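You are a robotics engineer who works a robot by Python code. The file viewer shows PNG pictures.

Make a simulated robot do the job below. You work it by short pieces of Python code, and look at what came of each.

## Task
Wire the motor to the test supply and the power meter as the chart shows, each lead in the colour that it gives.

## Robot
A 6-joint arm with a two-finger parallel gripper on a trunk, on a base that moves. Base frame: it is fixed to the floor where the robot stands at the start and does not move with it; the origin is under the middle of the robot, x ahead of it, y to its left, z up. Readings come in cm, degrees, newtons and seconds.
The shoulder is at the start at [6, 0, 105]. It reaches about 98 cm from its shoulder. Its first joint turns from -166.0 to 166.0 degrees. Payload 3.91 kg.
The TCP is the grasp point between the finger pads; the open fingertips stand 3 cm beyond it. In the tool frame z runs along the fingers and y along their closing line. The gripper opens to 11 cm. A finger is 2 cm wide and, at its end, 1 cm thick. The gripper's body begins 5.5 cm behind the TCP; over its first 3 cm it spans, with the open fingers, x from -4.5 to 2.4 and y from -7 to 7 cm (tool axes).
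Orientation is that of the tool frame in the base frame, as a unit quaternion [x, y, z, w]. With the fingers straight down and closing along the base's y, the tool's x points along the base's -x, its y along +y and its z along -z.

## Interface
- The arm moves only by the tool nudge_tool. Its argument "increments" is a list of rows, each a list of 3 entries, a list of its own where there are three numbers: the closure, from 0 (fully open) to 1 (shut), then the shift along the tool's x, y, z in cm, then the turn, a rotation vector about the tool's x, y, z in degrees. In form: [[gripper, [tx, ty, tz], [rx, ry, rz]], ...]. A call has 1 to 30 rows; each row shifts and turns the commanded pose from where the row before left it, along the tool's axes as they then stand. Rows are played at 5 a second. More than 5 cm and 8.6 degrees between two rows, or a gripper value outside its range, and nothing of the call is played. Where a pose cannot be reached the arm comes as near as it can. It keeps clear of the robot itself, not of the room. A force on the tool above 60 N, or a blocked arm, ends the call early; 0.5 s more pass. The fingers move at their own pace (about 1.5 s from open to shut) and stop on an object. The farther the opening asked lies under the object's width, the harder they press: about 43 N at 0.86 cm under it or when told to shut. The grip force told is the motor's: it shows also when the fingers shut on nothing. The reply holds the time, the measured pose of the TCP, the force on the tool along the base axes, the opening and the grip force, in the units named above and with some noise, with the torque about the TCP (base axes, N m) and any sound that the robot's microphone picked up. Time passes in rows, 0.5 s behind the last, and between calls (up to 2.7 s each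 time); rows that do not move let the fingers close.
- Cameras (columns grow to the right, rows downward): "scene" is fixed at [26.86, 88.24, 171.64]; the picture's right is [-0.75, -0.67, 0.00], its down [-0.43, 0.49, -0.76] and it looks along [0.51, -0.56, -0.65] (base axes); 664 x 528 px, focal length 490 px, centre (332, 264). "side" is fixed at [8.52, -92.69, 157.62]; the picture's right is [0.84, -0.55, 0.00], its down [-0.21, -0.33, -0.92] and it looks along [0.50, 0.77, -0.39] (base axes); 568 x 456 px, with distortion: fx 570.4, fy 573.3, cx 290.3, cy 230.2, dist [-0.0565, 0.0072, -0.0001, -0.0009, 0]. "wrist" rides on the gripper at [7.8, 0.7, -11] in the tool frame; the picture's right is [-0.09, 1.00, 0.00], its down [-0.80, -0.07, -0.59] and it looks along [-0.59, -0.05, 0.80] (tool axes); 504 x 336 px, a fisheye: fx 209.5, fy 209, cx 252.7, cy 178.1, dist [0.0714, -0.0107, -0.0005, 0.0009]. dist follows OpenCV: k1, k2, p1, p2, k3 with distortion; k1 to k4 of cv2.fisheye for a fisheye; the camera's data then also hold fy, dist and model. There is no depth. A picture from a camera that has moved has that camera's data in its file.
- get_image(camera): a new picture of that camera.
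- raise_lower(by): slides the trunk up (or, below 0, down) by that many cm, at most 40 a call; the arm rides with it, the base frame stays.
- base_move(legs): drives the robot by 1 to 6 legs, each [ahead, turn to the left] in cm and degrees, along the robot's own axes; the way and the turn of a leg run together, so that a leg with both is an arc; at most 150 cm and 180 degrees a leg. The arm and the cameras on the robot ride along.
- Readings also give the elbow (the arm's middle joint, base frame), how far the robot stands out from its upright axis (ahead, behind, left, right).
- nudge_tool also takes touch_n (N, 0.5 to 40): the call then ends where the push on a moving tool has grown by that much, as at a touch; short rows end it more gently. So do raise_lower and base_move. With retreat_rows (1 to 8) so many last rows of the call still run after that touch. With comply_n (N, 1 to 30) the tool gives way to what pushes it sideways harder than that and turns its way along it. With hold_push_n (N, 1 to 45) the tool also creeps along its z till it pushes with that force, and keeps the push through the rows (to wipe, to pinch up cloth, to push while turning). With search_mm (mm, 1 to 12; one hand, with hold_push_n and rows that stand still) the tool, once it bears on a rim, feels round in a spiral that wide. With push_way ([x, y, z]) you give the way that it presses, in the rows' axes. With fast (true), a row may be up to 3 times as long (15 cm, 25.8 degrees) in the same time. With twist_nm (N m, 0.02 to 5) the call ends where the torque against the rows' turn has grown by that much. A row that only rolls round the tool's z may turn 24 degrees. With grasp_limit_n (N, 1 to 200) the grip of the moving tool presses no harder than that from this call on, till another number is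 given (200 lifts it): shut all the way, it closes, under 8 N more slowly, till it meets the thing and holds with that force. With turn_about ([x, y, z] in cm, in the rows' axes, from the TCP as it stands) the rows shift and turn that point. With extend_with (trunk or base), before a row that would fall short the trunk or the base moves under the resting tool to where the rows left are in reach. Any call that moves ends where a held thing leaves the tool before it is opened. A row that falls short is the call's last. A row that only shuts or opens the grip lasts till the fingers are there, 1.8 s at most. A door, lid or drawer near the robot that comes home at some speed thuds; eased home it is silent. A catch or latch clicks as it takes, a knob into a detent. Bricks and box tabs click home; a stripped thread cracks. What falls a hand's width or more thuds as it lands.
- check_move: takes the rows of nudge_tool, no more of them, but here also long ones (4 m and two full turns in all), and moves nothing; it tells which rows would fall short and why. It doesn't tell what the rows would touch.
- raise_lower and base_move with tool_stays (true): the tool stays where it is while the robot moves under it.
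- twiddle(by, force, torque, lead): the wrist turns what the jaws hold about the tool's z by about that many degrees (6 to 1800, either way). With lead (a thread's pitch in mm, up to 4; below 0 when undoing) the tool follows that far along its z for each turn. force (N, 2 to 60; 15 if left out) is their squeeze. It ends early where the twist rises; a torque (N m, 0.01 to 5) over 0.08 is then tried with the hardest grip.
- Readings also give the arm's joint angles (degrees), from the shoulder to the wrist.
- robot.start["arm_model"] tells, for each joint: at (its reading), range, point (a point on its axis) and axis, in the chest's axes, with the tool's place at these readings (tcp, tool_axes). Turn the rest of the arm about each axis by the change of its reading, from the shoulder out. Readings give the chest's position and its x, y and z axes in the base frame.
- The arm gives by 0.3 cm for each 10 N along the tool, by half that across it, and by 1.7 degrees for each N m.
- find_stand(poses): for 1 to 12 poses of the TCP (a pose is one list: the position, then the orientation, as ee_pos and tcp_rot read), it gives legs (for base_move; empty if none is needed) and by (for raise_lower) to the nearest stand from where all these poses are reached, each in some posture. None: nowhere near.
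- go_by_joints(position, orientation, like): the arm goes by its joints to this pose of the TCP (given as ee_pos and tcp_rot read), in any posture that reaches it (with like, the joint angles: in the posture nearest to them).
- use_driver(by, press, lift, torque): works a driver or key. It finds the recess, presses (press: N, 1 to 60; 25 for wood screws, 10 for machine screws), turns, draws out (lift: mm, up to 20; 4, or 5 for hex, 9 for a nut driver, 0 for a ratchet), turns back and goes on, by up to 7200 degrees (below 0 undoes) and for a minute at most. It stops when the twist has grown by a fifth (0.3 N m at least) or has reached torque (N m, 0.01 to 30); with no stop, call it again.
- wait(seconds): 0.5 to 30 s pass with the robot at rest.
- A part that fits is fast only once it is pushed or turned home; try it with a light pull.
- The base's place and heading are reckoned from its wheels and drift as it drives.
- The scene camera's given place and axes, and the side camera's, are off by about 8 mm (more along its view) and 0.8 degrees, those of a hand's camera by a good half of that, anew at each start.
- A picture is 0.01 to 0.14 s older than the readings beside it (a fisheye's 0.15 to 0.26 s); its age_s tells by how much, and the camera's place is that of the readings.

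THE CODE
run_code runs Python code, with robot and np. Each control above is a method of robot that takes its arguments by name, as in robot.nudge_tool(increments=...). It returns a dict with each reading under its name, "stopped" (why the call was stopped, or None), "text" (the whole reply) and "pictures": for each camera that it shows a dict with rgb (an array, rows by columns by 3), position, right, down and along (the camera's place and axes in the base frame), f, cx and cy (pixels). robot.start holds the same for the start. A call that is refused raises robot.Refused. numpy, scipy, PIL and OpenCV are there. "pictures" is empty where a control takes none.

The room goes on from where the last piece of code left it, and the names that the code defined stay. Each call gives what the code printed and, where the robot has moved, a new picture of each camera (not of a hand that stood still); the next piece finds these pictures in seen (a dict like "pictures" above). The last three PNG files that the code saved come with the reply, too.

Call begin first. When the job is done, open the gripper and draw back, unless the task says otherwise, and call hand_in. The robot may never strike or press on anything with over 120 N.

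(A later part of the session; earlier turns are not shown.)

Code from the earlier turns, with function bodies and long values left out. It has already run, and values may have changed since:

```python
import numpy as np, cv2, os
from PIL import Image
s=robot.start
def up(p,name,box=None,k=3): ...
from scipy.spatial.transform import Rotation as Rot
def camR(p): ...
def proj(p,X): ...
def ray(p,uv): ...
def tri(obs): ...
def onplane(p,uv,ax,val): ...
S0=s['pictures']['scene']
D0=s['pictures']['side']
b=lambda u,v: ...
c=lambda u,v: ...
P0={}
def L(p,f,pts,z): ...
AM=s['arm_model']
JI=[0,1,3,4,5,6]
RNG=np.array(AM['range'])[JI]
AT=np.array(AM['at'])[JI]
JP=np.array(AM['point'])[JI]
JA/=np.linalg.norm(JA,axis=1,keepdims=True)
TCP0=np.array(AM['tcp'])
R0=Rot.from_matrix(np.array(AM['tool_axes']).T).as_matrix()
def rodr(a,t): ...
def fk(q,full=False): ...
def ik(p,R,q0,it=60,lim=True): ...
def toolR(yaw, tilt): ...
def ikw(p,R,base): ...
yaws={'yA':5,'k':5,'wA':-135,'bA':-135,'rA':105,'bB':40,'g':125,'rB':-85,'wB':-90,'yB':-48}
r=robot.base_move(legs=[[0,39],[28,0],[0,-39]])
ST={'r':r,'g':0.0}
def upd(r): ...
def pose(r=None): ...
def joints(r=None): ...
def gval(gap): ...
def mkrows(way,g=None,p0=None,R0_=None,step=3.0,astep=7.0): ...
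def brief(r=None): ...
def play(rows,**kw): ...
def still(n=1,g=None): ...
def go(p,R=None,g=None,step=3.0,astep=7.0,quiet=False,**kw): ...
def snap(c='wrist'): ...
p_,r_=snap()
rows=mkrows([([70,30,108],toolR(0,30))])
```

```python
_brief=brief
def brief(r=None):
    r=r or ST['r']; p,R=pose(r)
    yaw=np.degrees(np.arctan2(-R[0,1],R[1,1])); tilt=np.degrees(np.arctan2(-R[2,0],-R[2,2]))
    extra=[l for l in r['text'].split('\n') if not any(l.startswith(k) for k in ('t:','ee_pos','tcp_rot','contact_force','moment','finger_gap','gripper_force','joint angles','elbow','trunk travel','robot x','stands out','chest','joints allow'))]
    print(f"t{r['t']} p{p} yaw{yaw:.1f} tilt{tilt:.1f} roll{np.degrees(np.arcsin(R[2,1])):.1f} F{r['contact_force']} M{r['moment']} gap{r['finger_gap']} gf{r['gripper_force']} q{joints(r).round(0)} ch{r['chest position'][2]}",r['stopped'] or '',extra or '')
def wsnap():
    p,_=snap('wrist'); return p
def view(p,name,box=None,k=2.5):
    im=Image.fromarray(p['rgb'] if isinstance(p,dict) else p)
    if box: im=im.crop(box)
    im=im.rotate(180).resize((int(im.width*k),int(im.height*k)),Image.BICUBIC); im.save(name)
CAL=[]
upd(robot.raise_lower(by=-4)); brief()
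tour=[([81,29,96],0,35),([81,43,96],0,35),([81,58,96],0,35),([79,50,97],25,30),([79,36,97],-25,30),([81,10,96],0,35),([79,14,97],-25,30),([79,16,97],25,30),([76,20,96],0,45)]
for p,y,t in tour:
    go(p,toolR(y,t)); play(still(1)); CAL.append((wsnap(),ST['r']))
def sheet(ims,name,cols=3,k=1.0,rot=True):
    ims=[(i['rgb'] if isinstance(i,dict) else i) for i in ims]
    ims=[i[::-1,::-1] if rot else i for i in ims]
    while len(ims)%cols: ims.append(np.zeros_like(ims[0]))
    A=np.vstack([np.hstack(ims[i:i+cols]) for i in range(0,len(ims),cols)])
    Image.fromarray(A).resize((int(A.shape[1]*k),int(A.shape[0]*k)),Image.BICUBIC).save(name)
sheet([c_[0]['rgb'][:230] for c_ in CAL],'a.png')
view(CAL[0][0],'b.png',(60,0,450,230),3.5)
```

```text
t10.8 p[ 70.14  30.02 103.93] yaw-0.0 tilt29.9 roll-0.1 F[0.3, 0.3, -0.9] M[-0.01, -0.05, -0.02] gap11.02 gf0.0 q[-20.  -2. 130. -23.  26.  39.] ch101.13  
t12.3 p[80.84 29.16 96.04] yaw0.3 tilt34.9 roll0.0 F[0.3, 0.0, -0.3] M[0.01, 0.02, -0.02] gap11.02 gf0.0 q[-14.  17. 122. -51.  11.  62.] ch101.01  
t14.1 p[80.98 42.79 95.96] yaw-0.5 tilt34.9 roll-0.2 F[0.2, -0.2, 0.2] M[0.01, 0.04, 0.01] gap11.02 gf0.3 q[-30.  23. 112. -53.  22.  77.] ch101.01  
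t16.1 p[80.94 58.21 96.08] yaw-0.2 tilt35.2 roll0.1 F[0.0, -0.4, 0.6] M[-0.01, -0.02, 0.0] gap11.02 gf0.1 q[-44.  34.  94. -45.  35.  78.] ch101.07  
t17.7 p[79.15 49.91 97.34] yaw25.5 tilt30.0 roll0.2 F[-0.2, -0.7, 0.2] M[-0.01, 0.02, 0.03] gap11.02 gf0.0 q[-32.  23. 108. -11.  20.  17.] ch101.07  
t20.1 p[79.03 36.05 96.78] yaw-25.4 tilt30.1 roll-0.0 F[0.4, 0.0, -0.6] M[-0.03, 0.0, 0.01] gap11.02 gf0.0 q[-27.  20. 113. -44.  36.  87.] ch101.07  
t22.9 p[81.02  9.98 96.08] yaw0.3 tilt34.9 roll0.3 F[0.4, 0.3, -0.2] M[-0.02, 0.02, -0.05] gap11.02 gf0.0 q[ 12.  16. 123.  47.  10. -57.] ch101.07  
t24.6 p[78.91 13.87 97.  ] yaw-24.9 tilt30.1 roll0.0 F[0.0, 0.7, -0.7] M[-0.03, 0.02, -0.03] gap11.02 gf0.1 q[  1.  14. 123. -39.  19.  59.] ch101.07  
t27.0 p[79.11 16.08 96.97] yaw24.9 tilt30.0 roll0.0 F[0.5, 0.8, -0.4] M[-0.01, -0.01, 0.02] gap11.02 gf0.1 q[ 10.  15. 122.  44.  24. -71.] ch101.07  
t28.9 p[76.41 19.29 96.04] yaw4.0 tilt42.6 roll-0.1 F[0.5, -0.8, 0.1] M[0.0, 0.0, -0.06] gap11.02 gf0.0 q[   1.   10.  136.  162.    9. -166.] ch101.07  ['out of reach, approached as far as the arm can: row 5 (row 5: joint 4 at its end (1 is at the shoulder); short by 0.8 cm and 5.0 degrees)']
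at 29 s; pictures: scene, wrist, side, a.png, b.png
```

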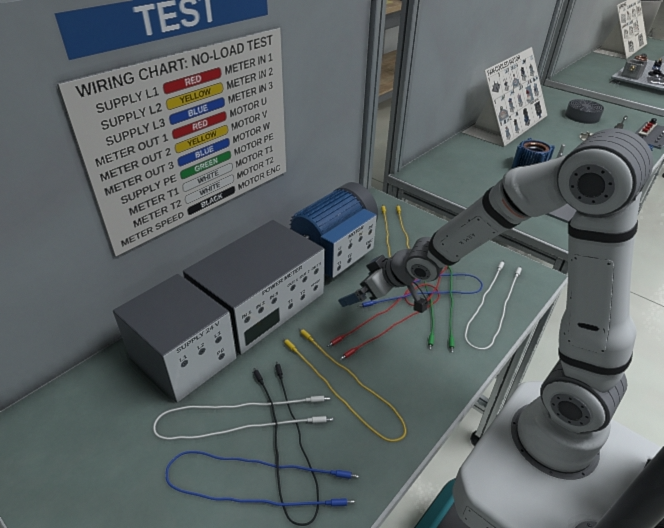

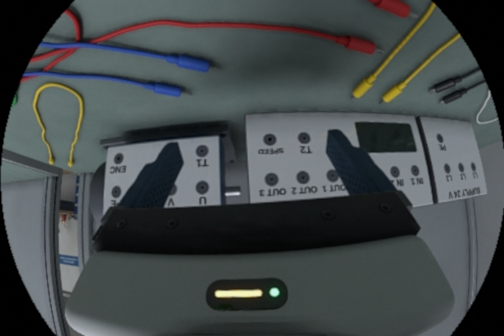

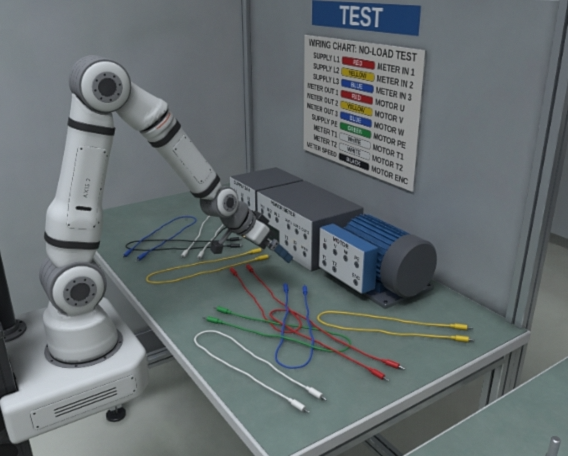

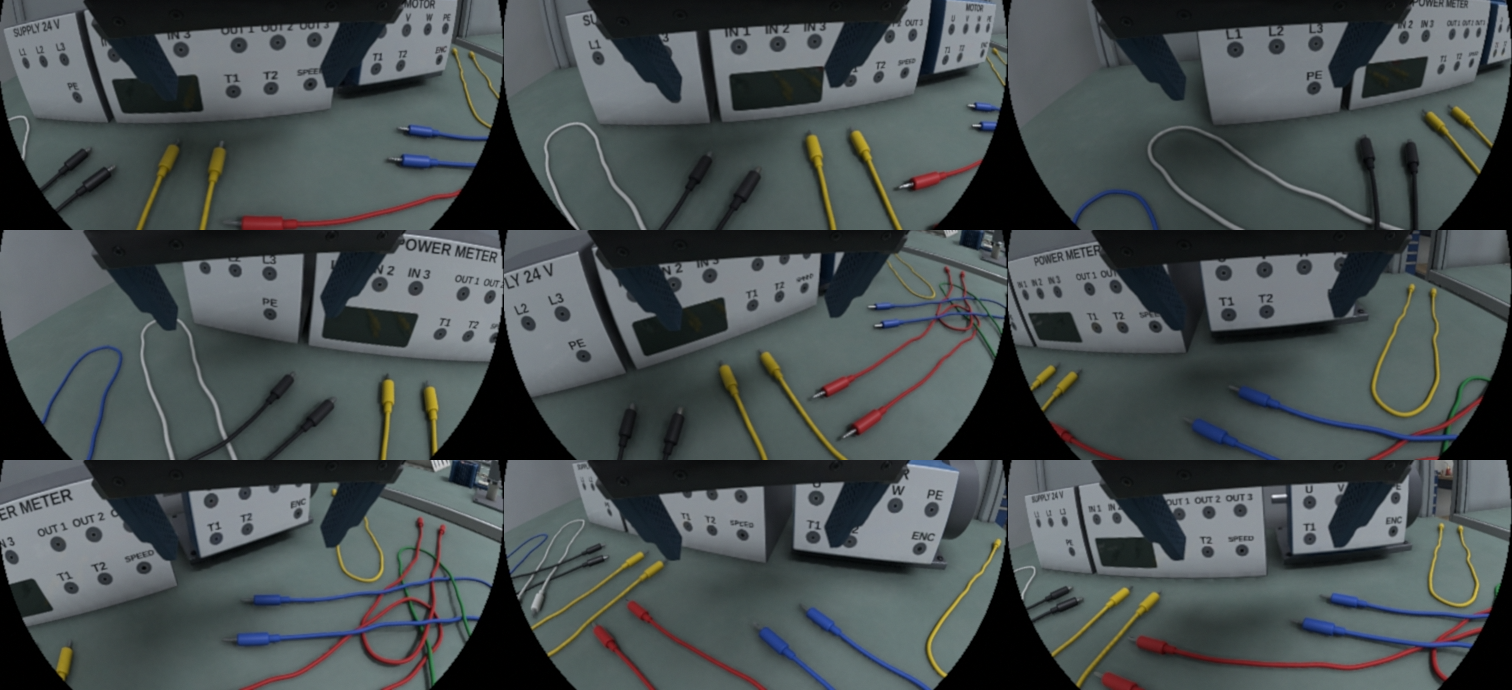

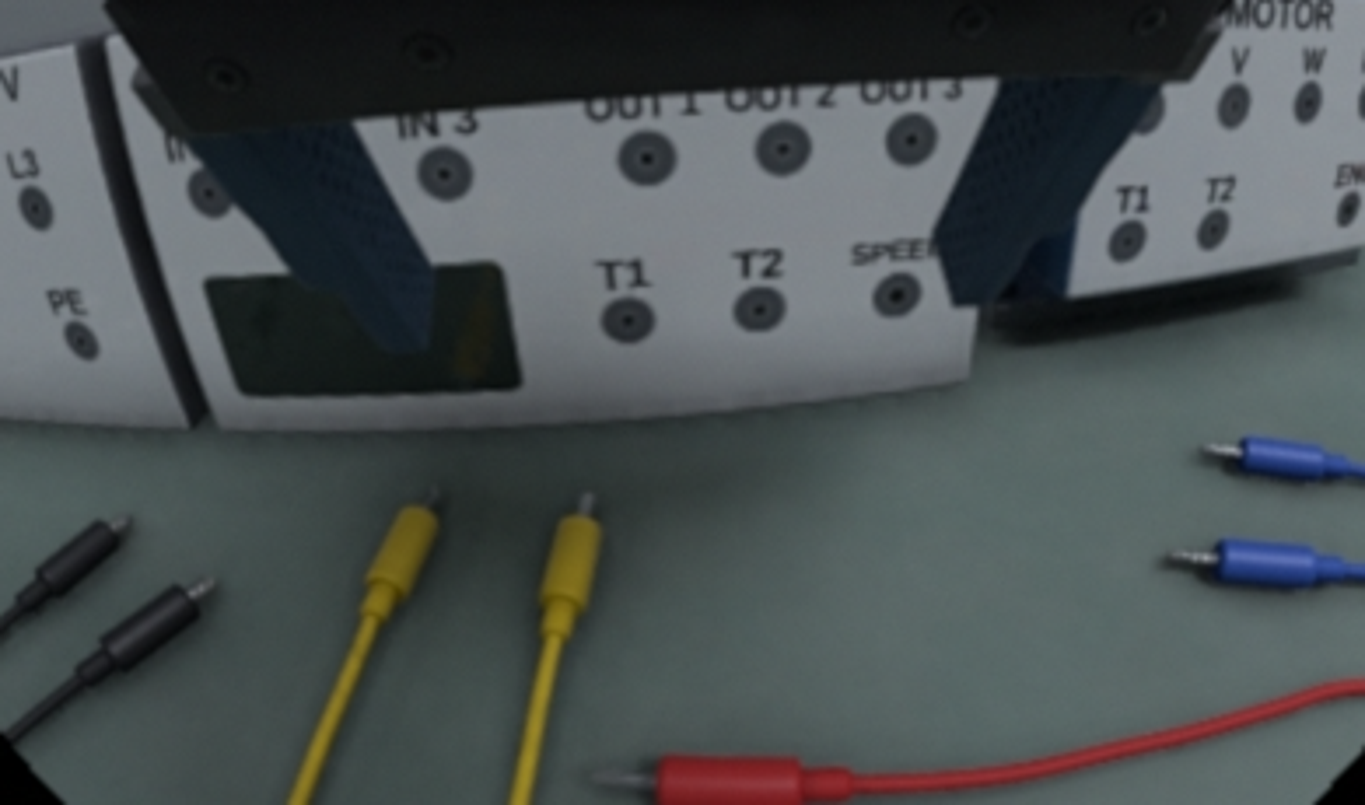

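```python
def chest(r=None):
    r=r or ST['r']; return np.array(r['chest position']),np.array(r['chest axes']).T
def simpath(way,p0=None,R0_=None,q0=None,dz=0):
    p,R=pose()
    if p0 is not None:p,R=p0,R0_
    q=joints() if q0 is None else q0; cp,cR=chest(); cp=cp+[0,0,dz]; Q=[];E=[]
    for p1,R1 in way:
        p1=np.array(p1,float);R1=R if R1 is None else R1
        rv=Rot.from_matrix(R.T@R1).as_rotvec(); n=int(max(1,np.ceil(np.linalg.norm(p1-p)/1.5),np.ceil(np.degrees(np.linalg.norm(rv))/3)))
        for i in range(1,n+1):
            pp=p+(p1-p)*i/n;RR=R@Rot.from_rotvec(rv*i/n).as_matrix()
            q,e=ik(cR.T@(pp-cp),cR.T@RR,q,30);Q.append(q);E.append(e)
        p,R=p1,R1
    Q=np.array(Q);m=np.minimum(Q-RNG[:,0],RNG[:,1]-Q).min()
    return dict(ok=bool(max(E)<2e-3 and m>1.5 and np.abs(Q[:,4]).min()>6),err=round(max(E),4),margin=round(m,1),q6min=round(np.abs(Q[:,4]).min(),1),qend=Q[-1].round(0))
def gop(way,g=None,step=3.0,astep=7.0,quiet=False,force=False,**kw):
    c_=simpath(way)
    if not c_['ok'] and not force: raise RuntimeError('path not ok '+str(c_))
    r=play(mkrows(way,g,step=step,astep=astep),**kw)
    if not quiet: brief(r)
    return r
def go(p,R=None,**kw): return gop([(p,R)],**kw)
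def quat(R): return [float(x) for x in Rot.from_matrix(R).as_quat()]
print(simpath([([76,16,104],toolR(25,30)),([72,20,108],toolR(0,15))]))
go([76,16,104],toolR(25,30),force=True,step=1.5,astep=3)
go([72,20,108],toolR(0,15),force=True,step=1.5,astep=3)
```

```text
{'ok': True, 'err': np.float64(0.0001), 'margin': np.float64(11.8), 'q6min': np.float64(7.0), 'qend': array([ -2.,  -0., 117.,  -1.,  48.,   3.])}
t30.0 p[76.47 18.88 97.46] yaw7.1 tilt40.7 roll-0.3 F[0.3, -0.1, -0.6] M[0.01, -0.01, 0.01] gap11.02 gf0.0 q[   2.    8.  134.  119.    6. -126.] ch101.07  ["out of reach, approached as far as the arm can: row 2 (row 2: the arm can't take that pose from this posture; short by 0.6 cm and 2.0 degrees)"]
t31.2 p[76.02 18.84 98.16] yaw6.4 tilt38.9 roll-0.6 F[-0.2, 0.7, -0.1] M[0.02, -0.01, -0.02] gap11.02 gf0.0 q[  2.   7. 134.  82.   4. -89.] ch101.07  ["out of reach, approached as far as the arm can: row 1 (row 1: the arm can't take that pose from this posture; short by 0.4 cm and 1.0 degrees)"]
at 31 s; pictures: scene, wrist, side
```

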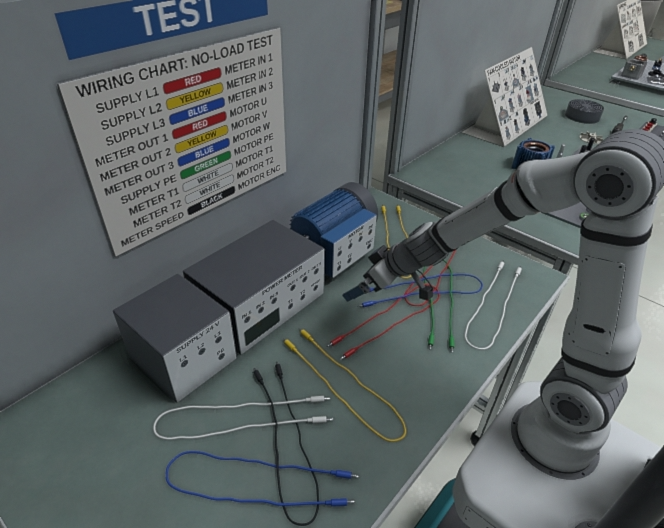

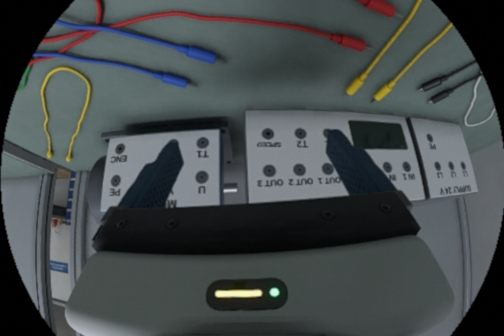

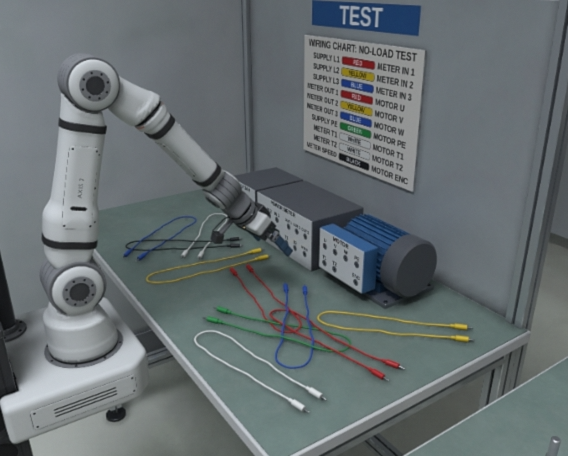

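```python
def fkw(q):
    cp,cR=chest();p,R=fk(q);return cp+cR@p,cR@R
def goq(q1,dq=6,g=None,quiet=False):
    q0=joints();n=int(np.ceil(np.abs(np.array(q1)-q0).max()/dq))
    way=[fkw(q0+(np.array(q1)-q0)*i/n) for i in range(n+1)]
    print('zmin',min(w[0][2] for w in way),'xmax',max(w[0][0] for w in way))
    rows=mkrows(way[1:],g,p0=way[0][0],R0_=way[0][1],step=4.5,astep=8.3)
    r=play(rows)
    if not quiet: brief(r)
    return r
print(fkw(joints())[0],pose()[0])
goq([-2,0,117,0,48,2])
```

```text
[76.09 18.84 98.22] [76.02 18.84 98.16]
zmin 98.21930186075727 xmax 76.9377079125852
t34.7 p[ 72.03  20.34 107.7 ] yaw0.8 tilt14.8 roll0.5 F[-0.2, -0.2, 0.0] M[-0.01, -0.01, 0.02] gap11.02 gf0.1 q[ -2.   0. 117.   0.  48.   2.] ch101.07
at 35 s; pictures: scene, wrist, side
```

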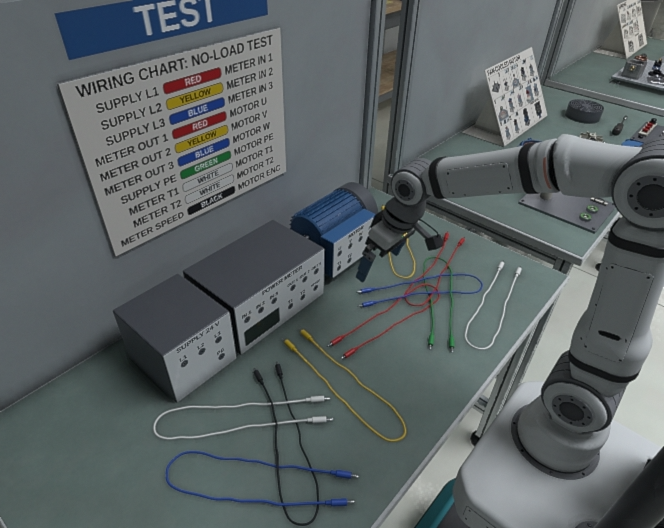

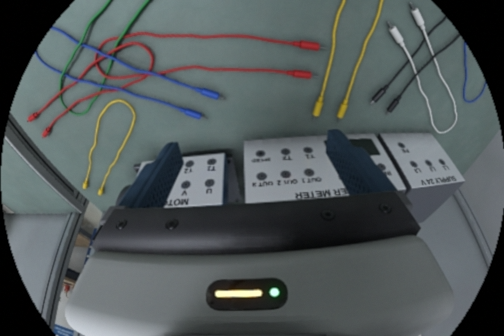

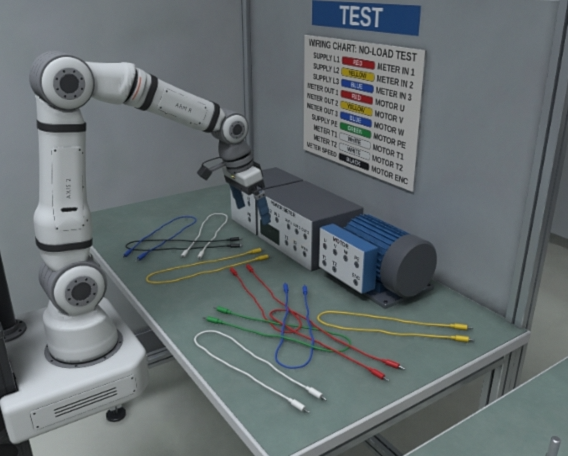

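```python
from scipy.optimize import least_squares
from scipy import ndimage as ndi
SK=[k for k in P0 if k[0].isupper()]
def rectify(p,O,U,V,nu,nv,res):
    # picture of the plane O+u*U+v*V, centred, u to the right, v up
    u=(np.arange(nu)-(nu-1)/2)*res;v=-(np.arange(nv)-(nv-1)/2)*res
    uu,vv=np.meshgrid(u,v);X=np.array(O)+uu[...,None]*np.array(U)+vv[...,None]*np.array(V)
    uv=proj(p,X.reshape(-1,3)).reshape(nv,nu,2).astype(np.float32)
    return cv2.remap(p['rgb'],uv[...,0],uv[...,1],cv2.INTER_CUBIC),X
ims=[]
for p,_ in CAL:
    im,X=rectify(p,[89,33,93],[0,-1,0],[0,0,1],1440,340,0.05); ims.append(im)
sheet(ims[:4],'a.png',1,rot=False);sheet(ims[4:8],'b.png',1,rot=False)
```

```text
at 35 s; pictures: a.png, b.png
```

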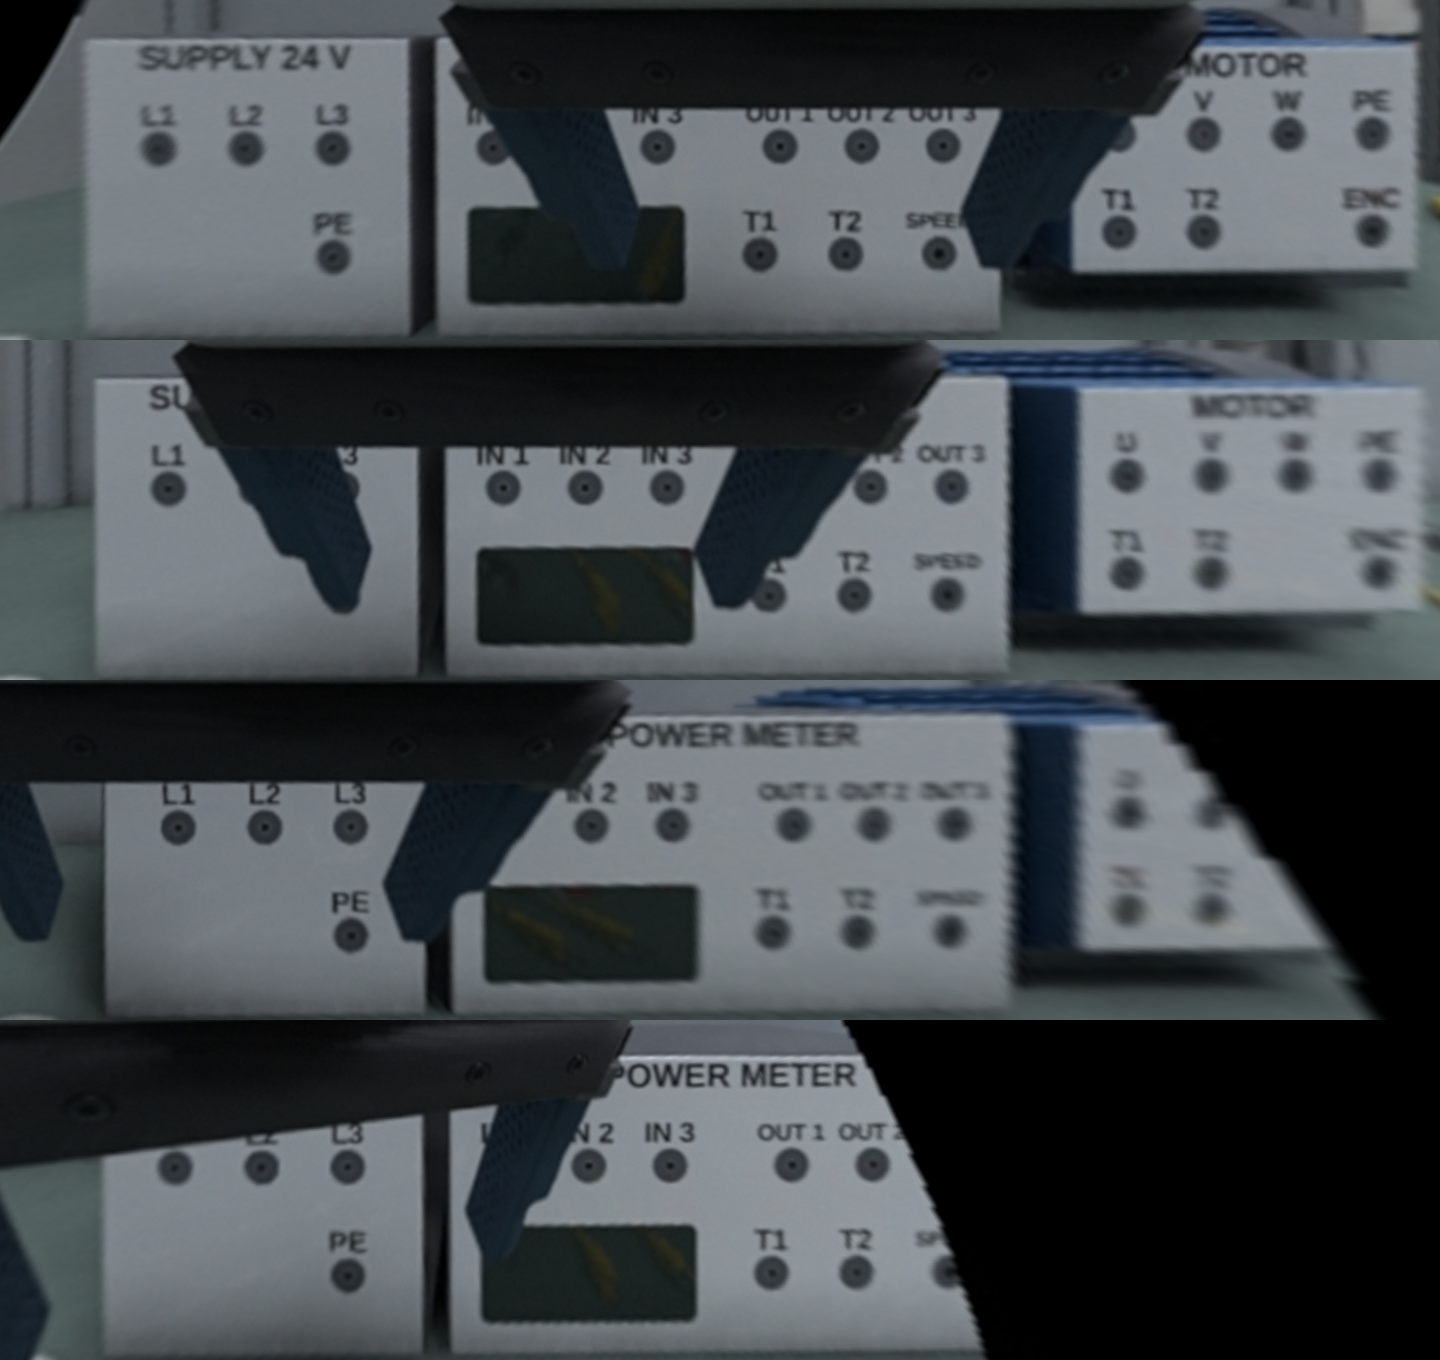

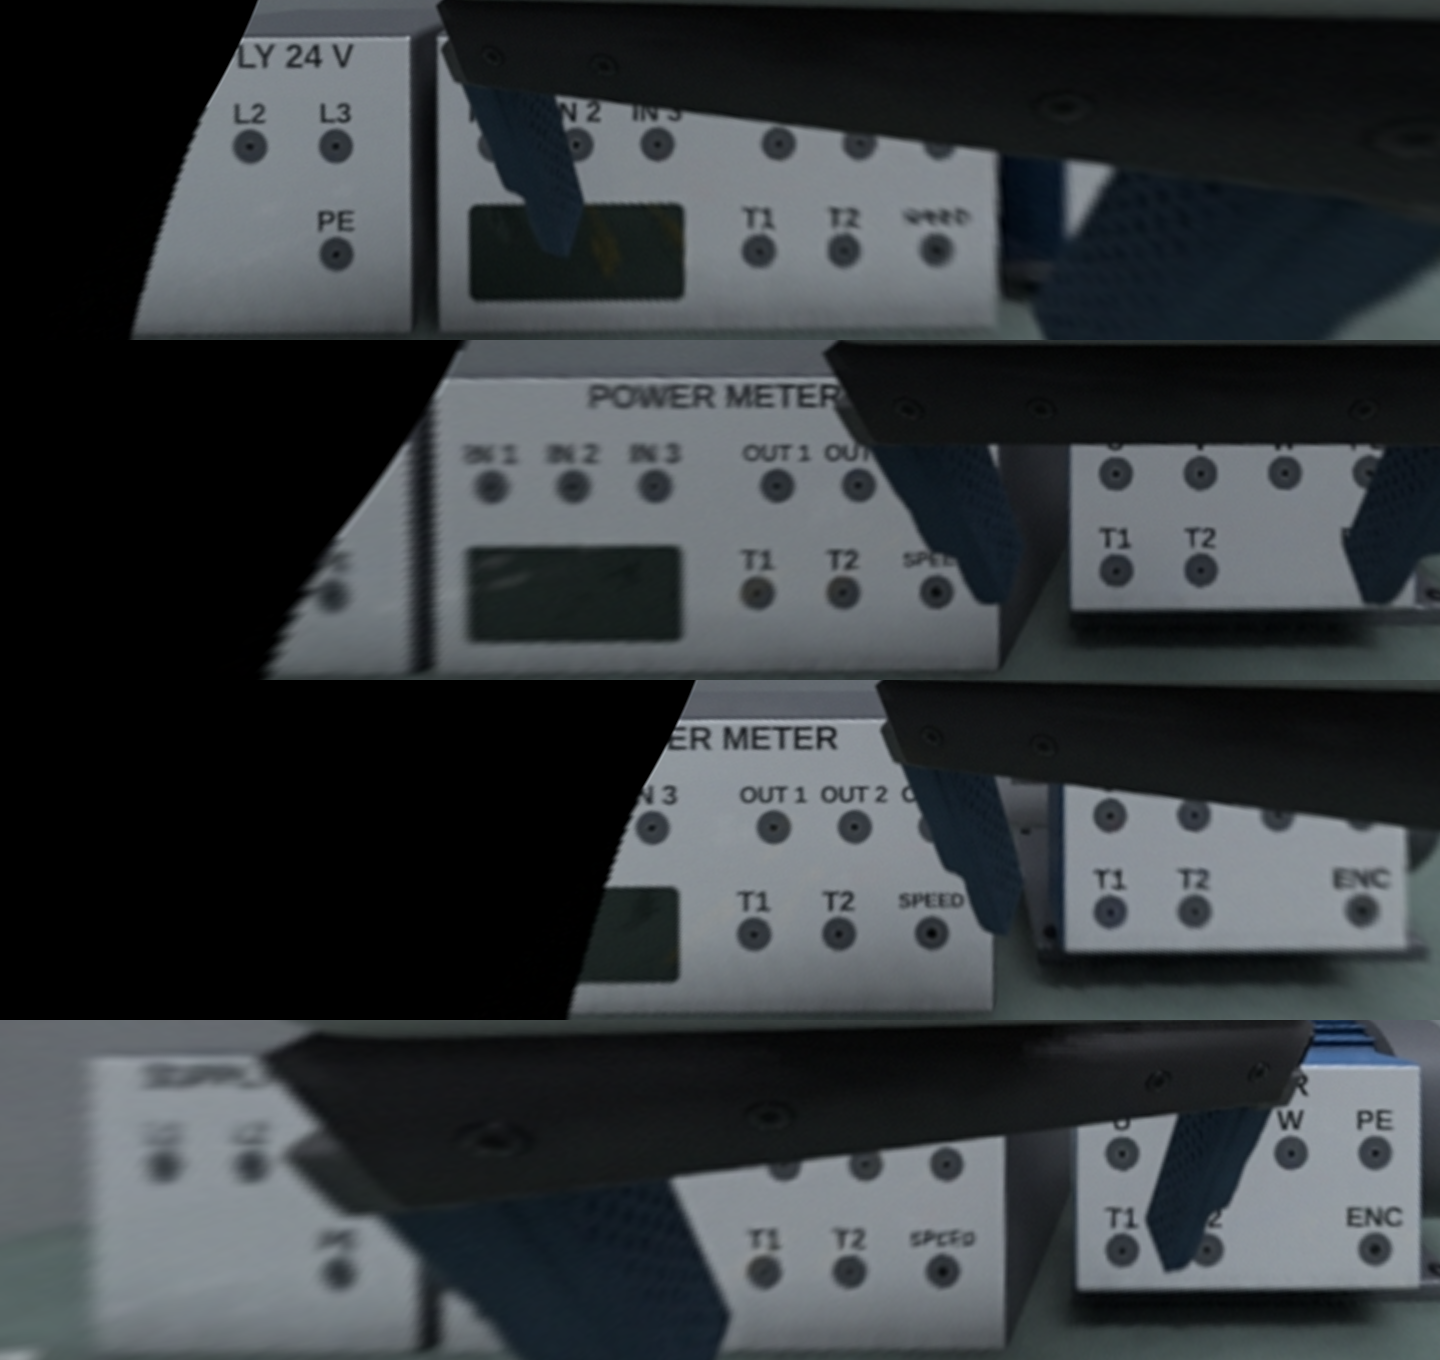

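```python
init={'L1':(168,148),'L2':(255,148),'L3':(341,148),'SPE':(341,256),'IN1':(499,147),'IN2':(581,147),'IN3':(662,147),'OUT1':(782,146),'OUT2':(863,146),'OUT3':(944,146),'T1':(762,254),'T2':(847,254),'SPEED':(940,253),'U':(1119,134),'V':(1203,134),'W':(1288,134),'MPE':(1372,134),'MT1':(1119,232),'MT2':(1203,232),'ENC':(1372,232)}
SOC={k:np.array([89,33-(u-719.5)*.05,93-(v-169.5)*.05]) for k,(u,v) in init.items()}
def findsock(p,X,rng=0.9,res=0.04,thr=0.9):
    n=int(2*(rng+1.25)/res)|1
    im,XX=rectify(p,X,[0,-1,0],[0,0,1],n,n,res); g=im.astype(np.float32).mean(2)
    m=int(2*1.2/res)|1; u=(np.arange(m)-m//2)*res; rr=np.hypot(*np.meshgrid(u,u))
    T=ndi.gaussian_filter((rr>0.85).astype(np.float32)-0.3*(rr<0.25),0.08/res).astype(np.float32); M=(rr<1.12).astype(np.float32)
    C=cv2.matchTemplate(g,T,cv2.TM_CCOEFF_NORMED,mask=M); C=np.nan_to_num(C,nan=-1,posinf=-1,neginf=-1)
    i,j=np.unravel_index(C.argmax(),C.shape)
    if C[i,j]<thr or i in(0,C.shape[0]-1) or j in(0,C.shape[1]-1): return None
    di=.5*(C[i-1,j]-C[i+1,j])/(C[i-1,j]-2*C[i,j]+C[i+1,j]);dj=.5*(C[i,j-1]-C[i,j+1])/(C[i,j-1]-2*C[i,j]+C[i,j+1])
    Y=np.array(X)+np.array([0,-(j+dj+m//2-(n-1)/2)*res,-(i+di+m//2-(n-1)/2)*res])
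    return proj(p,Y)[0],float(C[i,j]),Y
OBS=[]
for i,(p,r) in enumerate(CAL):
    got=[]
    for k,X in SOC.items():
        uv=proj(p,X)[0]
        if not(30<uv[0]<474 and 8<uv[1]<205) or np.linalg.norm(X-p['position'])>36: continue
        f=findsock(p,X,thr=0.93)
        if f: OBS.append((i,k,f[0]));got.append((k,round(f[1],2)))
    print(i,got)
# nominal mount from readings
ms=[];rs=[]
for p,r in CAL:
    pp,R=pose(r);ms.append(R.T@(p['position']-pp));rs.append(Rot.from_matrix(R.T@camR(p).T))
print(np.array(ms)); print([np.degrees((x*rs[0].inv()).as_rotvec()).round(2) for x in rs])
```

```text
0 [('L2', 0.98), ('L3', 0.99), ('SPE', 0.99), ('IN3', 0.99), ('OUT1', 0.99), ('OUT2', 0.99), ('OUT3', 0.99), ('T1', 0.99), ('T2', 0.99), ('SPEED', 0.99), ('V', 0.99), ('W', 0.99), ('MT1', 0.99), ('MT2', 0.99)]
1 [('L1', 0.99), ('IN1', 0.99), ('IN2', 0.99), ('IN3', 0.99), ('OUT3', 0.99), ('T2', 0.99), ('SPEED', 0.98)]
2 [('L1', 0.99), ('L2', 0.98), ('L3', 0.99), ('SPE', 0.99), ('IN2', 0.99), ('IN3', 0.98)]
3 [('L1', 0.96), ('L2', 0.99), ('L3', 0.99), ('SPE', 0.99), ('IN2', 0.99), ('IN3', 0.99), ('OUT1', 0.99), ('T1', 0.99), ('T2', 0.99)]
4 [('L3', 0.99), ('SPE', 0.99), ('IN3', 1.0), ('OUT1', 0.93), ('T1', 0.99), ('T2', 0.98), ('SPEED', 0.97)]
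5 [('IN3', 0.98), ('OUT1', 0.99), ('OUT2', 0.99), ('T1', 0.99), ('T2', 0.99), ('SPEED', 0.99), ('U', 0.99), ('V', 0.99), ('W', 0.99), ('MT1', 0.99), ('MT2', 0.99)]
6 [('OUT1', 1.0), ('OUT2', 0.99), ('T1', 0.99), ('T2', 0.99), ('SPEED', 0.99), ('U', 0.99), ('MT1', 0.99), ('MT2', 0.99), ('ENC', 0.98)]
7 [('OUT3', 0.98), ('T1', 0.98), ('T2', 0.99), ('SPEED', 0.99), ('U', 0.99), ('W', 0.99), ('MPE', 0.99), ('MT1', 0.99), ('ENC', 0.99)]
8 [('IN2', 0.99), ('OUT2', 0.99), ('OUT3', 0.99), ('T2', 0.99), ('SPEED', 0.99), ('U', 0.99), ('MPE', 0.99), ('MT1', 0.99), ('ENC', 0.98)]
[[  7.85   0.83 -11.05]
 [  7.9    0.66 -11.13]
 [  7.78   0.59 -11.03]
 [  7.81   0.75 -10.92]
 [  7.75   0.66 -11.14]
 [  7.83   0.78 -11.1 ]
 [  7.86   0.85 -10.87]
 [  7.93   0.69 -10.94]
 [  7.63   0.72 -10.92]]
[array([0., 0., 0.]), array([-0.13, -0.01, -0.1 ]), array([-0.17, -0.17, -0.26]), array([-0.07, -0.07, -0.02]), array([-0.15,  0.08, -0.15]), array([-0.05,  0.06, -0.05]), array([-0.16, -0.12, -0.09]), array([-0.2 , -0.1 , -0.05]), array([-0.16,  0.05, -0.15])]
at 35 s; pictures: none, as the robot has not moved
```

```python
ps=[wsnap() for i in range(5)]
print(np.array([np.r_[p['position'],p['along']*100] for p in ps]))
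rr=[upd(robot.wait(seconds=0.5)) for i in range(4)]
print(np.array([r['ee_pos']+[x*100 for x in r['tcp_rot']] for r in rr]))
def corr(p,m):
    # m: mount correction in camera axes: shift(3) cm, rotvec(3) deg
    q=dict(p);Rc=camR(p).T; q['position']=p['position']+Rc@m[:3]; Rn=Rc@Rot.from_rotvec(np.radians(m[3:6])).as_matrix()
    q['right'],q['down'],q['along']=Rn.T
    if len(m)>6: q['f']=p['f']*(1+m[6]/100);q['fy']=p['fy']*(1+m[6]/100);q['cx']=p['cx']+m[7];q['cy']=p['cy']+m[8]
    return q
def bundle(CAL,OBS,intr=True):
    n=len(CAL);nm=9 if intr else 6
    def un(x): return x[:nm],x[nm:nm+3*len(SK)].reshape(-1,3),x[nm+3*len(SK):].reshape(n,6)
    def res(x):
        m,X,d=un(x);cs=[corr(corr(CAL[i][0],d[i]),m) for i in range(n)];out=[]
        for i in range(n):
            o=[(SK.index(k),uv) for j,k,uv in OBS if j==i]
            if o: out.append(((proj(cs[i],X[[a for a,_ in o]])-np.array([u for _,u in o]))/0.15).ravel())
        out.append((d/[.06,.06,.06,.07,.07,.07]).ravel());out.append(m/np.array([.5,.5,.5,.5,.5,.5,.5,1,1])[:nm])
        return np.concatenate(out)
    x0=np.r_[np.zeros(nm),np.array([SOC[k] for k in SK]).ravel(),np.zeros(6*n)]
    so=least_squares(res,x0,loss='soft_l1',f_scale=2);m,X,d=un(so.x)
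    sd=np.sqrt(np.diag(np.linalg.inv(so.jac.T@so.jac)))
    print('mount',m,'sd',sd[:nm],'rms px',np.sqrt(np.mean(so.fun[:2*len(OBS)]**2))*.15,'pose rms',np.sqrt((d**2).mean(0)))
    return m,dict(zip(SK,X)),sd[nm:nm+3*len(SK)].reshape(-1,3)
m6,X6,sd6=bundle(CAL,OBS,False);m9,X9,sd9=bundle(CAL,OBS,True)
for i,k in enumerate(SK):print(k,X6[k],X9[k],sd6[i])
```

```text
[[ 61.63  20.93 116.43  77.94  -3.68 -62.55]
 [ 61.63  20.93 116.43  77.94  -3.68 -62.55]
 [ 61.63  20.93 116.43  77.94  -3.68 -62.55]
 [ 61.63  20.93 116.43  77.94  -3.68 -62.55]
 [ 61.63  20.93 116.43  77.94  -3.68 -62.55]]
[[ 72.06  20.39 107.66  -0.6   99.2    0.5   12.8 ]
 [ 72.06  20.39 107.65  -0.6   99.2    0.5   12.8 ]
 [ 72.06  20.39 107.65  -0.6   99.2    0.5   12.8 ]
 [ 72.06  20.39 107.65  -0.6   99.2    0.5   12.8 ]]
mount [-0.04  0.42  0.57  0.07  0.23  0.04] sd [0.08 0.28 0.14 0.1  0.11 0.08] rms px 0.0456887288594261 pose rms [0.05 0.04 0.04 0.02 0.01 0.03]
code12:24: RuntimeWarning: invalid value encountered in sqrt
  sd=np.sqrt(np.diag(np.linalg.inv(so.jac.T@so.jac)))
mount [-0.06  0.4   0.61  0.08  0.17  0.04 -0.15 -0.33 -0.11] sd [0.09 0.28 0.15 0.11 0.19 0.08 0.2  0.85 0.36] rms px 0.044825196086539745 pose rms [0.05 0.04 0.04 0.02 0.01 0.03]
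L1 [89.01 60.06 94.48] [88.99 60.05 94.47] [0.14 0.1  0.31]
L2 [89.07 55.86 94.48] [89.04 55.86 94.47] [0.12 0.09 0.31]
L3 [89.11 51.68 94.49] [89.09 51.68 94.48] [0.11 0.09 0.31]
SPE [89.11 51.67 89.18] [89.1  51.67 89.17] [0.11 0.09 0.31]
IN1 [82.72 43.77 96.5 ] [76.14 43.64 98.51] [1882040.92   31755.63  584212.39]
IN2 [89.26 39.88 94.47] [89.25 39.88 94.46] [0.1  0.09 0.31]
IN3 [89.28 35.89 94.48] [89.27 35.89 94.47] [0.09 0.09 0.3 ]
OUT1 [89.34 29.9  94.48] [89.33 29.9  94.46] [0.09 0.09 0.3 ]
OUT2 [89.36 25.89 94.48] [89.37 25.88 94.46] [0.09 0.09 0.3 ]
OUT3 [89.41 21.88 94.48] [89.41 21.88 94.46] [0.09 0.09 0.3 ]
T1 [89.34 30.89 89.17] [89.33 30.89 89.15] [0.09 0.09 0.3 ]
T2 [89.37 26.68 89.17] [89.37 26.68 89.15] [0.08 0.09 0.3 ]
SPEED [89.41 22.08 89.18] [89.41 22.08 89.16] [0.09 0.09 0.3 ]
U [89.5  13.2  94.99] [89.5  13.19 94.97] [0.1  0.09 0.3 ]
V [89.51  9.01 95.  ] [89.5   9.   94.99] [0.11 0.09 0.3 ]
W [89.54  4.82 95.  ] [89.53  4.82 94.99] [0.12 0.09 0.3 ]
MPE [89.62  0.61 94.98] [89.61  0.6  94.97] [0.18 0.12 0.31]
MT1 [89.49 13.2  90.18] [89.49 13.19 90.17] [0.1  0.09 0.3 ]
MT2 [89.52  9.   90.19] [89.52  9.   90.18] [0.11 0.09 0.3 ]
ENC [89.6   0.62 90.19] [89.6   0.61 90.17] [0.15 0.11 0.31]
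at 37 s; pictures: scene, wrist, side
```

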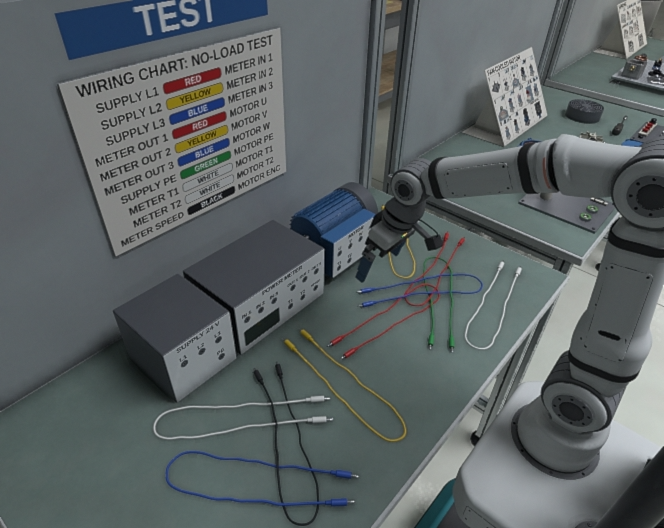

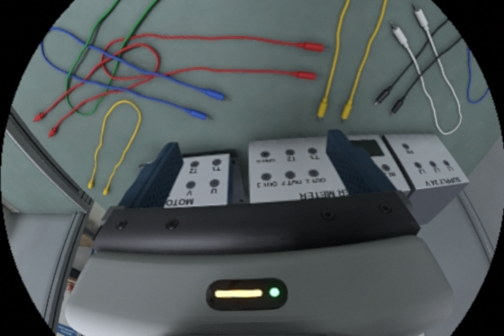

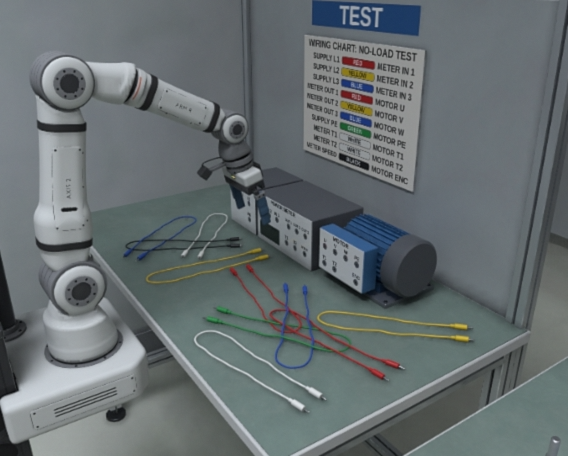

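```python
def toolR3(yaw,tilt,roll): return Rot.from_euler('x',roll,degrees=True).as_matrix()@toolR(yaw,tilt)
tour=[([82,14,94],0,5,0),([81,28,95],0,20,30),([81,42,95],0,25,-25),([81,50,94],0,5,0),([80,50,95],0,20,30),([80,22,97],0,25,-30),([81,6,96],0,25,20)]
for p,y,t,ro in tour:
    c_=simpath([(p,toolR3(y,t,ro))])
    if not c_['ok']: print('skip',p,c_); continue
    go(p,toolR3(y,t,ro),astep=5); upd(robot.wait(seconds=0.6)); CAL.append((wsnap(),ST['r']))
SOC={k:v for k,v in X6.items()};SOC['IN1']=np.array([89.21,43.88,94.48])
def detect(i,m):
    p=CAL[i][0];pc=corr(p,m);got=[]
    for k,X in SOC.items():
        uv=proj(pc,X)[0]
        if not(30<uv[0]<474 and 8<uv[1]<205) or np.linalg.norm(X-p['position'])>38: continue
        f=findsock(pc,X,rng=0.6,thr=0.965)
        if f: got.append((i,k,f[0]))
    return got
OBS=sum([detect(i,m6) for i in range(len(CAL))],[]);print(len(OBS))
m6,X6,sd6=bundle(CAL,OBS,False)
for i,k in enumerate(SK):print(k,X6[k],sd6[i])
sheet([c_[0]['rgb'][:230] for c_ in CAL[9:]],'a.png')
```

```text
t38.6 p[81.83 13.85 94.09] yaw0.1 tilt5.2 roll-0.1 F[-0.6, 0.5, 0.5] M[-0.02, -0.01, 0.01] gap11.02 gf0.1 q[  6.  26. 104.   1.  45.  -6.] ch101.07  
t41.1 p[81.07 28.09 94.98] yaw-0.4 tilt19.7 roll30.2 F[-0.1, -0.2, 0.7] M[0.02, 0.02, -0.01] gap11.02 gf0.0 q[  1.  22. 116.  59.  34. -43.] ch101.07  
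t44.6 p[81.05 41.92 95.01] yaw-0.0 tilt25.1 roll-25.2 F[-0.3, 0.9, -0.6] M[-0.02, -0.02, 0.02] gap11.02 gf0.0 q[-35.  31. 100. -46.  51.  61.] ch101.07  
t47.1 p[80.87 50.23 94.25] yaw0.2 tilt5.2 roll0.1 F[-0.2, -0.2, 0.3] M[-0.01, -0.04, -0.02] gap11.02 gf0.1 q[-31.  36.  86.  -3.  53.  34.] ch101.07  
t49.6 p[80.07 49.91 94.87] yaw-0.0 tilt20.2 roll29.8 F[0.3, -0.2, 0.5] M[0.05, -0.02, -0.01] gap11.02 gf0.1 q[-25.  26. 109.  53.  20. -15.] ch101.07  
t53.1 p[80.07 22.04 96.72] yaw0.2 tilt24.6 roll-29.3 F[-0.1, 0.2, 0.1] M[0.0, 0.0, 0.0] gap11.02 gf0.1 q[-16.  20. 118. -58.  40.  55.] ch101.07  
t56.3 p[80.75  5.99 96.23] yaw-0.1 tilt25.1 roll19.7 F[-0.1, 0.0, -1.0] M[-0.01, 0.04, -0.01] gap11.02 gf0.0 q[ 24.  22. 112.  47.  38. -54.] ch101.07  
117
mount [-0.06  0.49  0.56  0.11  0.2   0.1 ] sd [0.06 0.07 0.07 0.08 0.08 0.06] rms px 0.03488425174073829 pose rms [0.04 0.03 0.03 0.02 0.02 0.03]
L1 [88.93 60.04 94.59] [0.13 0.07 0.08]
L2 [89.1  55.83 94.55] [0.1  0.06 0.07]
L3 [89.13 51.65 94.55] [0.09 0.06 0.07]
SPE [89.13 51.65 89.24] [0.09 0.06 0.07]
IN1 [89.22 43.88 94.54] [0.09 0.06 0.07]
IN2 [89.25 39.87 94.54] [0.08 0.06 0.06]
IN3 [89.29 35.87 94.54] [0.08 0.06 0.06]
OUT1 [89.34 29.89 94.54] [0.07 0.06 0.06]
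OUT2 [89.36 25.88 94.54] [0.08 0.06 0.06]
OUT3 [89.4  21.88 94.53] [0.07 0.06 0.06]
T1 [89.33 30.88 89.23] [0.07 0.06 0.06]
T2 [89.37 26.68 89.23] [0.07 0.06 0.06]
SPEED [89.41 22.08 89.23] [0.07 0.06 0.06]
U [89.48 13.2  95.04] [0.08 0.06 0.07]
V [89.5   9.01 95.04] [0.09 0.06 0.07]
W [89.54  4.82 95.04] [0.09 0.06 0.07]
MPE [89.58  0.63 95.03] [0.1  0.08 0.07]
MT1 [89.48 13.2  90.23] [0.08 0.06 0.07]
MT2 [89.51  9.01 90.24] [0.08 0.06 0.07]
ENC [89.58  0.63 90.23] [0.1  0.07 0.08]
at 57 s; pictures: scene, wrist, side, a.png
```

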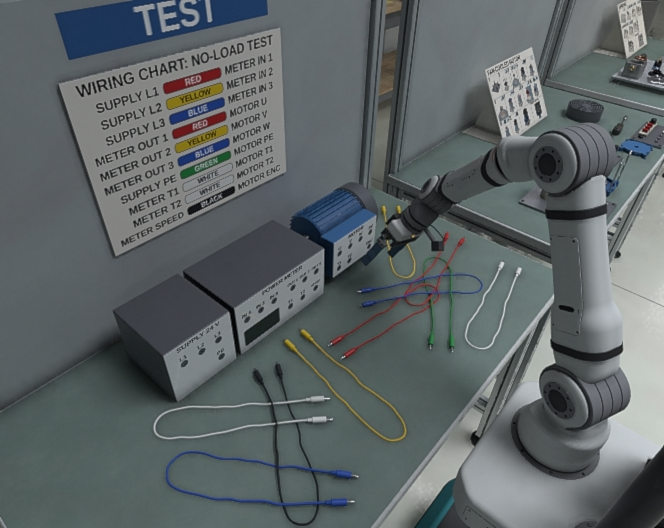

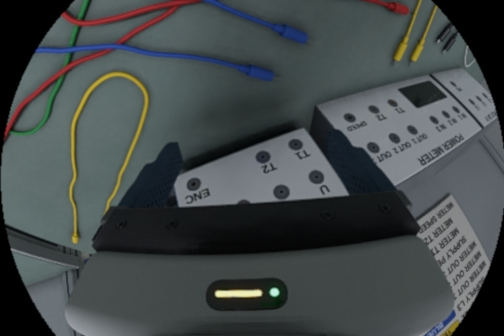

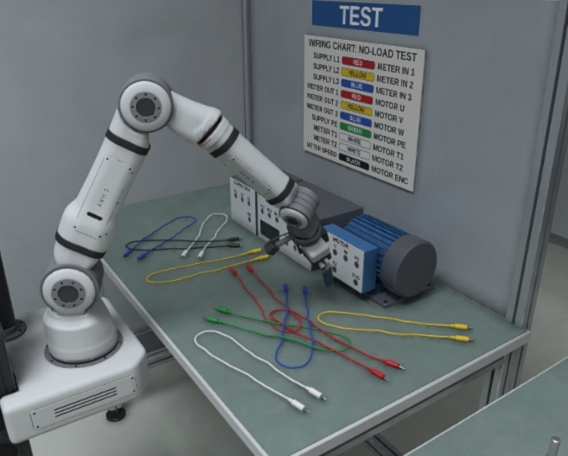

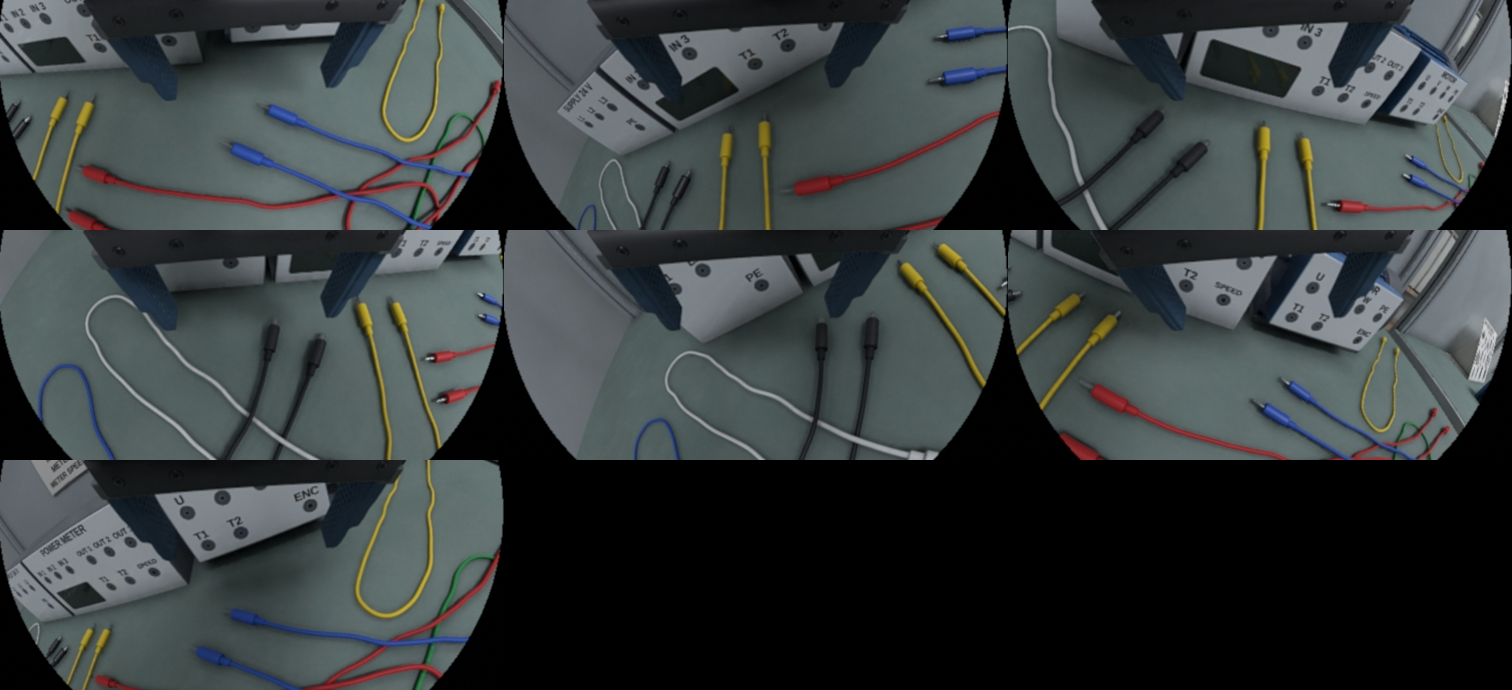

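```python
MNT=m6.copy()
for k in SK:
    X=X6[k].copy(); X[0]=89.60-0.0091*X[1]; SOC[k]=X
SOC['L1']=np.array([89.6-.0091*60.05,60.05,94.55]);SOC['L2'][1]=55.85
PYAW=0.52
def look(w=0.6):
    if w: upd(robot.wait(seconds=w))
    return corr(wsnap(),MNT)
def top(p,c,size=(30,30),z=85.4,res=0.03):
    # view from above: +x up, +y left
    return rectify(p,[c[0],c[1],z],[0,-1,0],[1,0,0],int(size[0]/res),int(size[1]/res),res)[0]
go([76,4,96],toolR(0,0),astep=5); pa=look()
go([73,50,96],toolR(0,0)); pb=look()
go([60,54,96],toolR(0,0)); pc=look()
Image.fromarray(top(pa,(74,2),(40,30))).save('a.png')
Image.fromarray(top(pb,(71,50),(36,26))).save('b.png')
Image.fromarray(top(pc,(58,54),(36,26))).save('c.png')
```

```text
t58.8 p[76.13  3.89 95.97] yaw-0.0 tilt0.0 roll-0.1 F[-1.1, 0.2, -0.4] M[0.01, -0.01, 0.0] gap11.02 gf0.1 q[ 18.  22. 106.  -0.  51. -17.] ch101.07  
t63.1 p[73.   49.88 96.04] yaw-0.0 tilt0.0 roll-0.1 F[-0.1, 0.2, -0.3] M[0.03, -0.02, 0.02] gap11.02 gf0.1 q[-35.  28.  97.  -0.  55.  35.] ch101.07  
t65.2 p[59.77 54.16 95.67] yaw-0.0 tilt0.0 roll-0.1 F[-0.5, -0.2, 0.2] M[0.02, -0.01, 0.01] gap11.02 gf0.1 q[-48.  20. 111.  -0.  49.  49.] ch101.07
at 66 s; pictures: scene, wrist, side, a.png, b.png, c.png
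```

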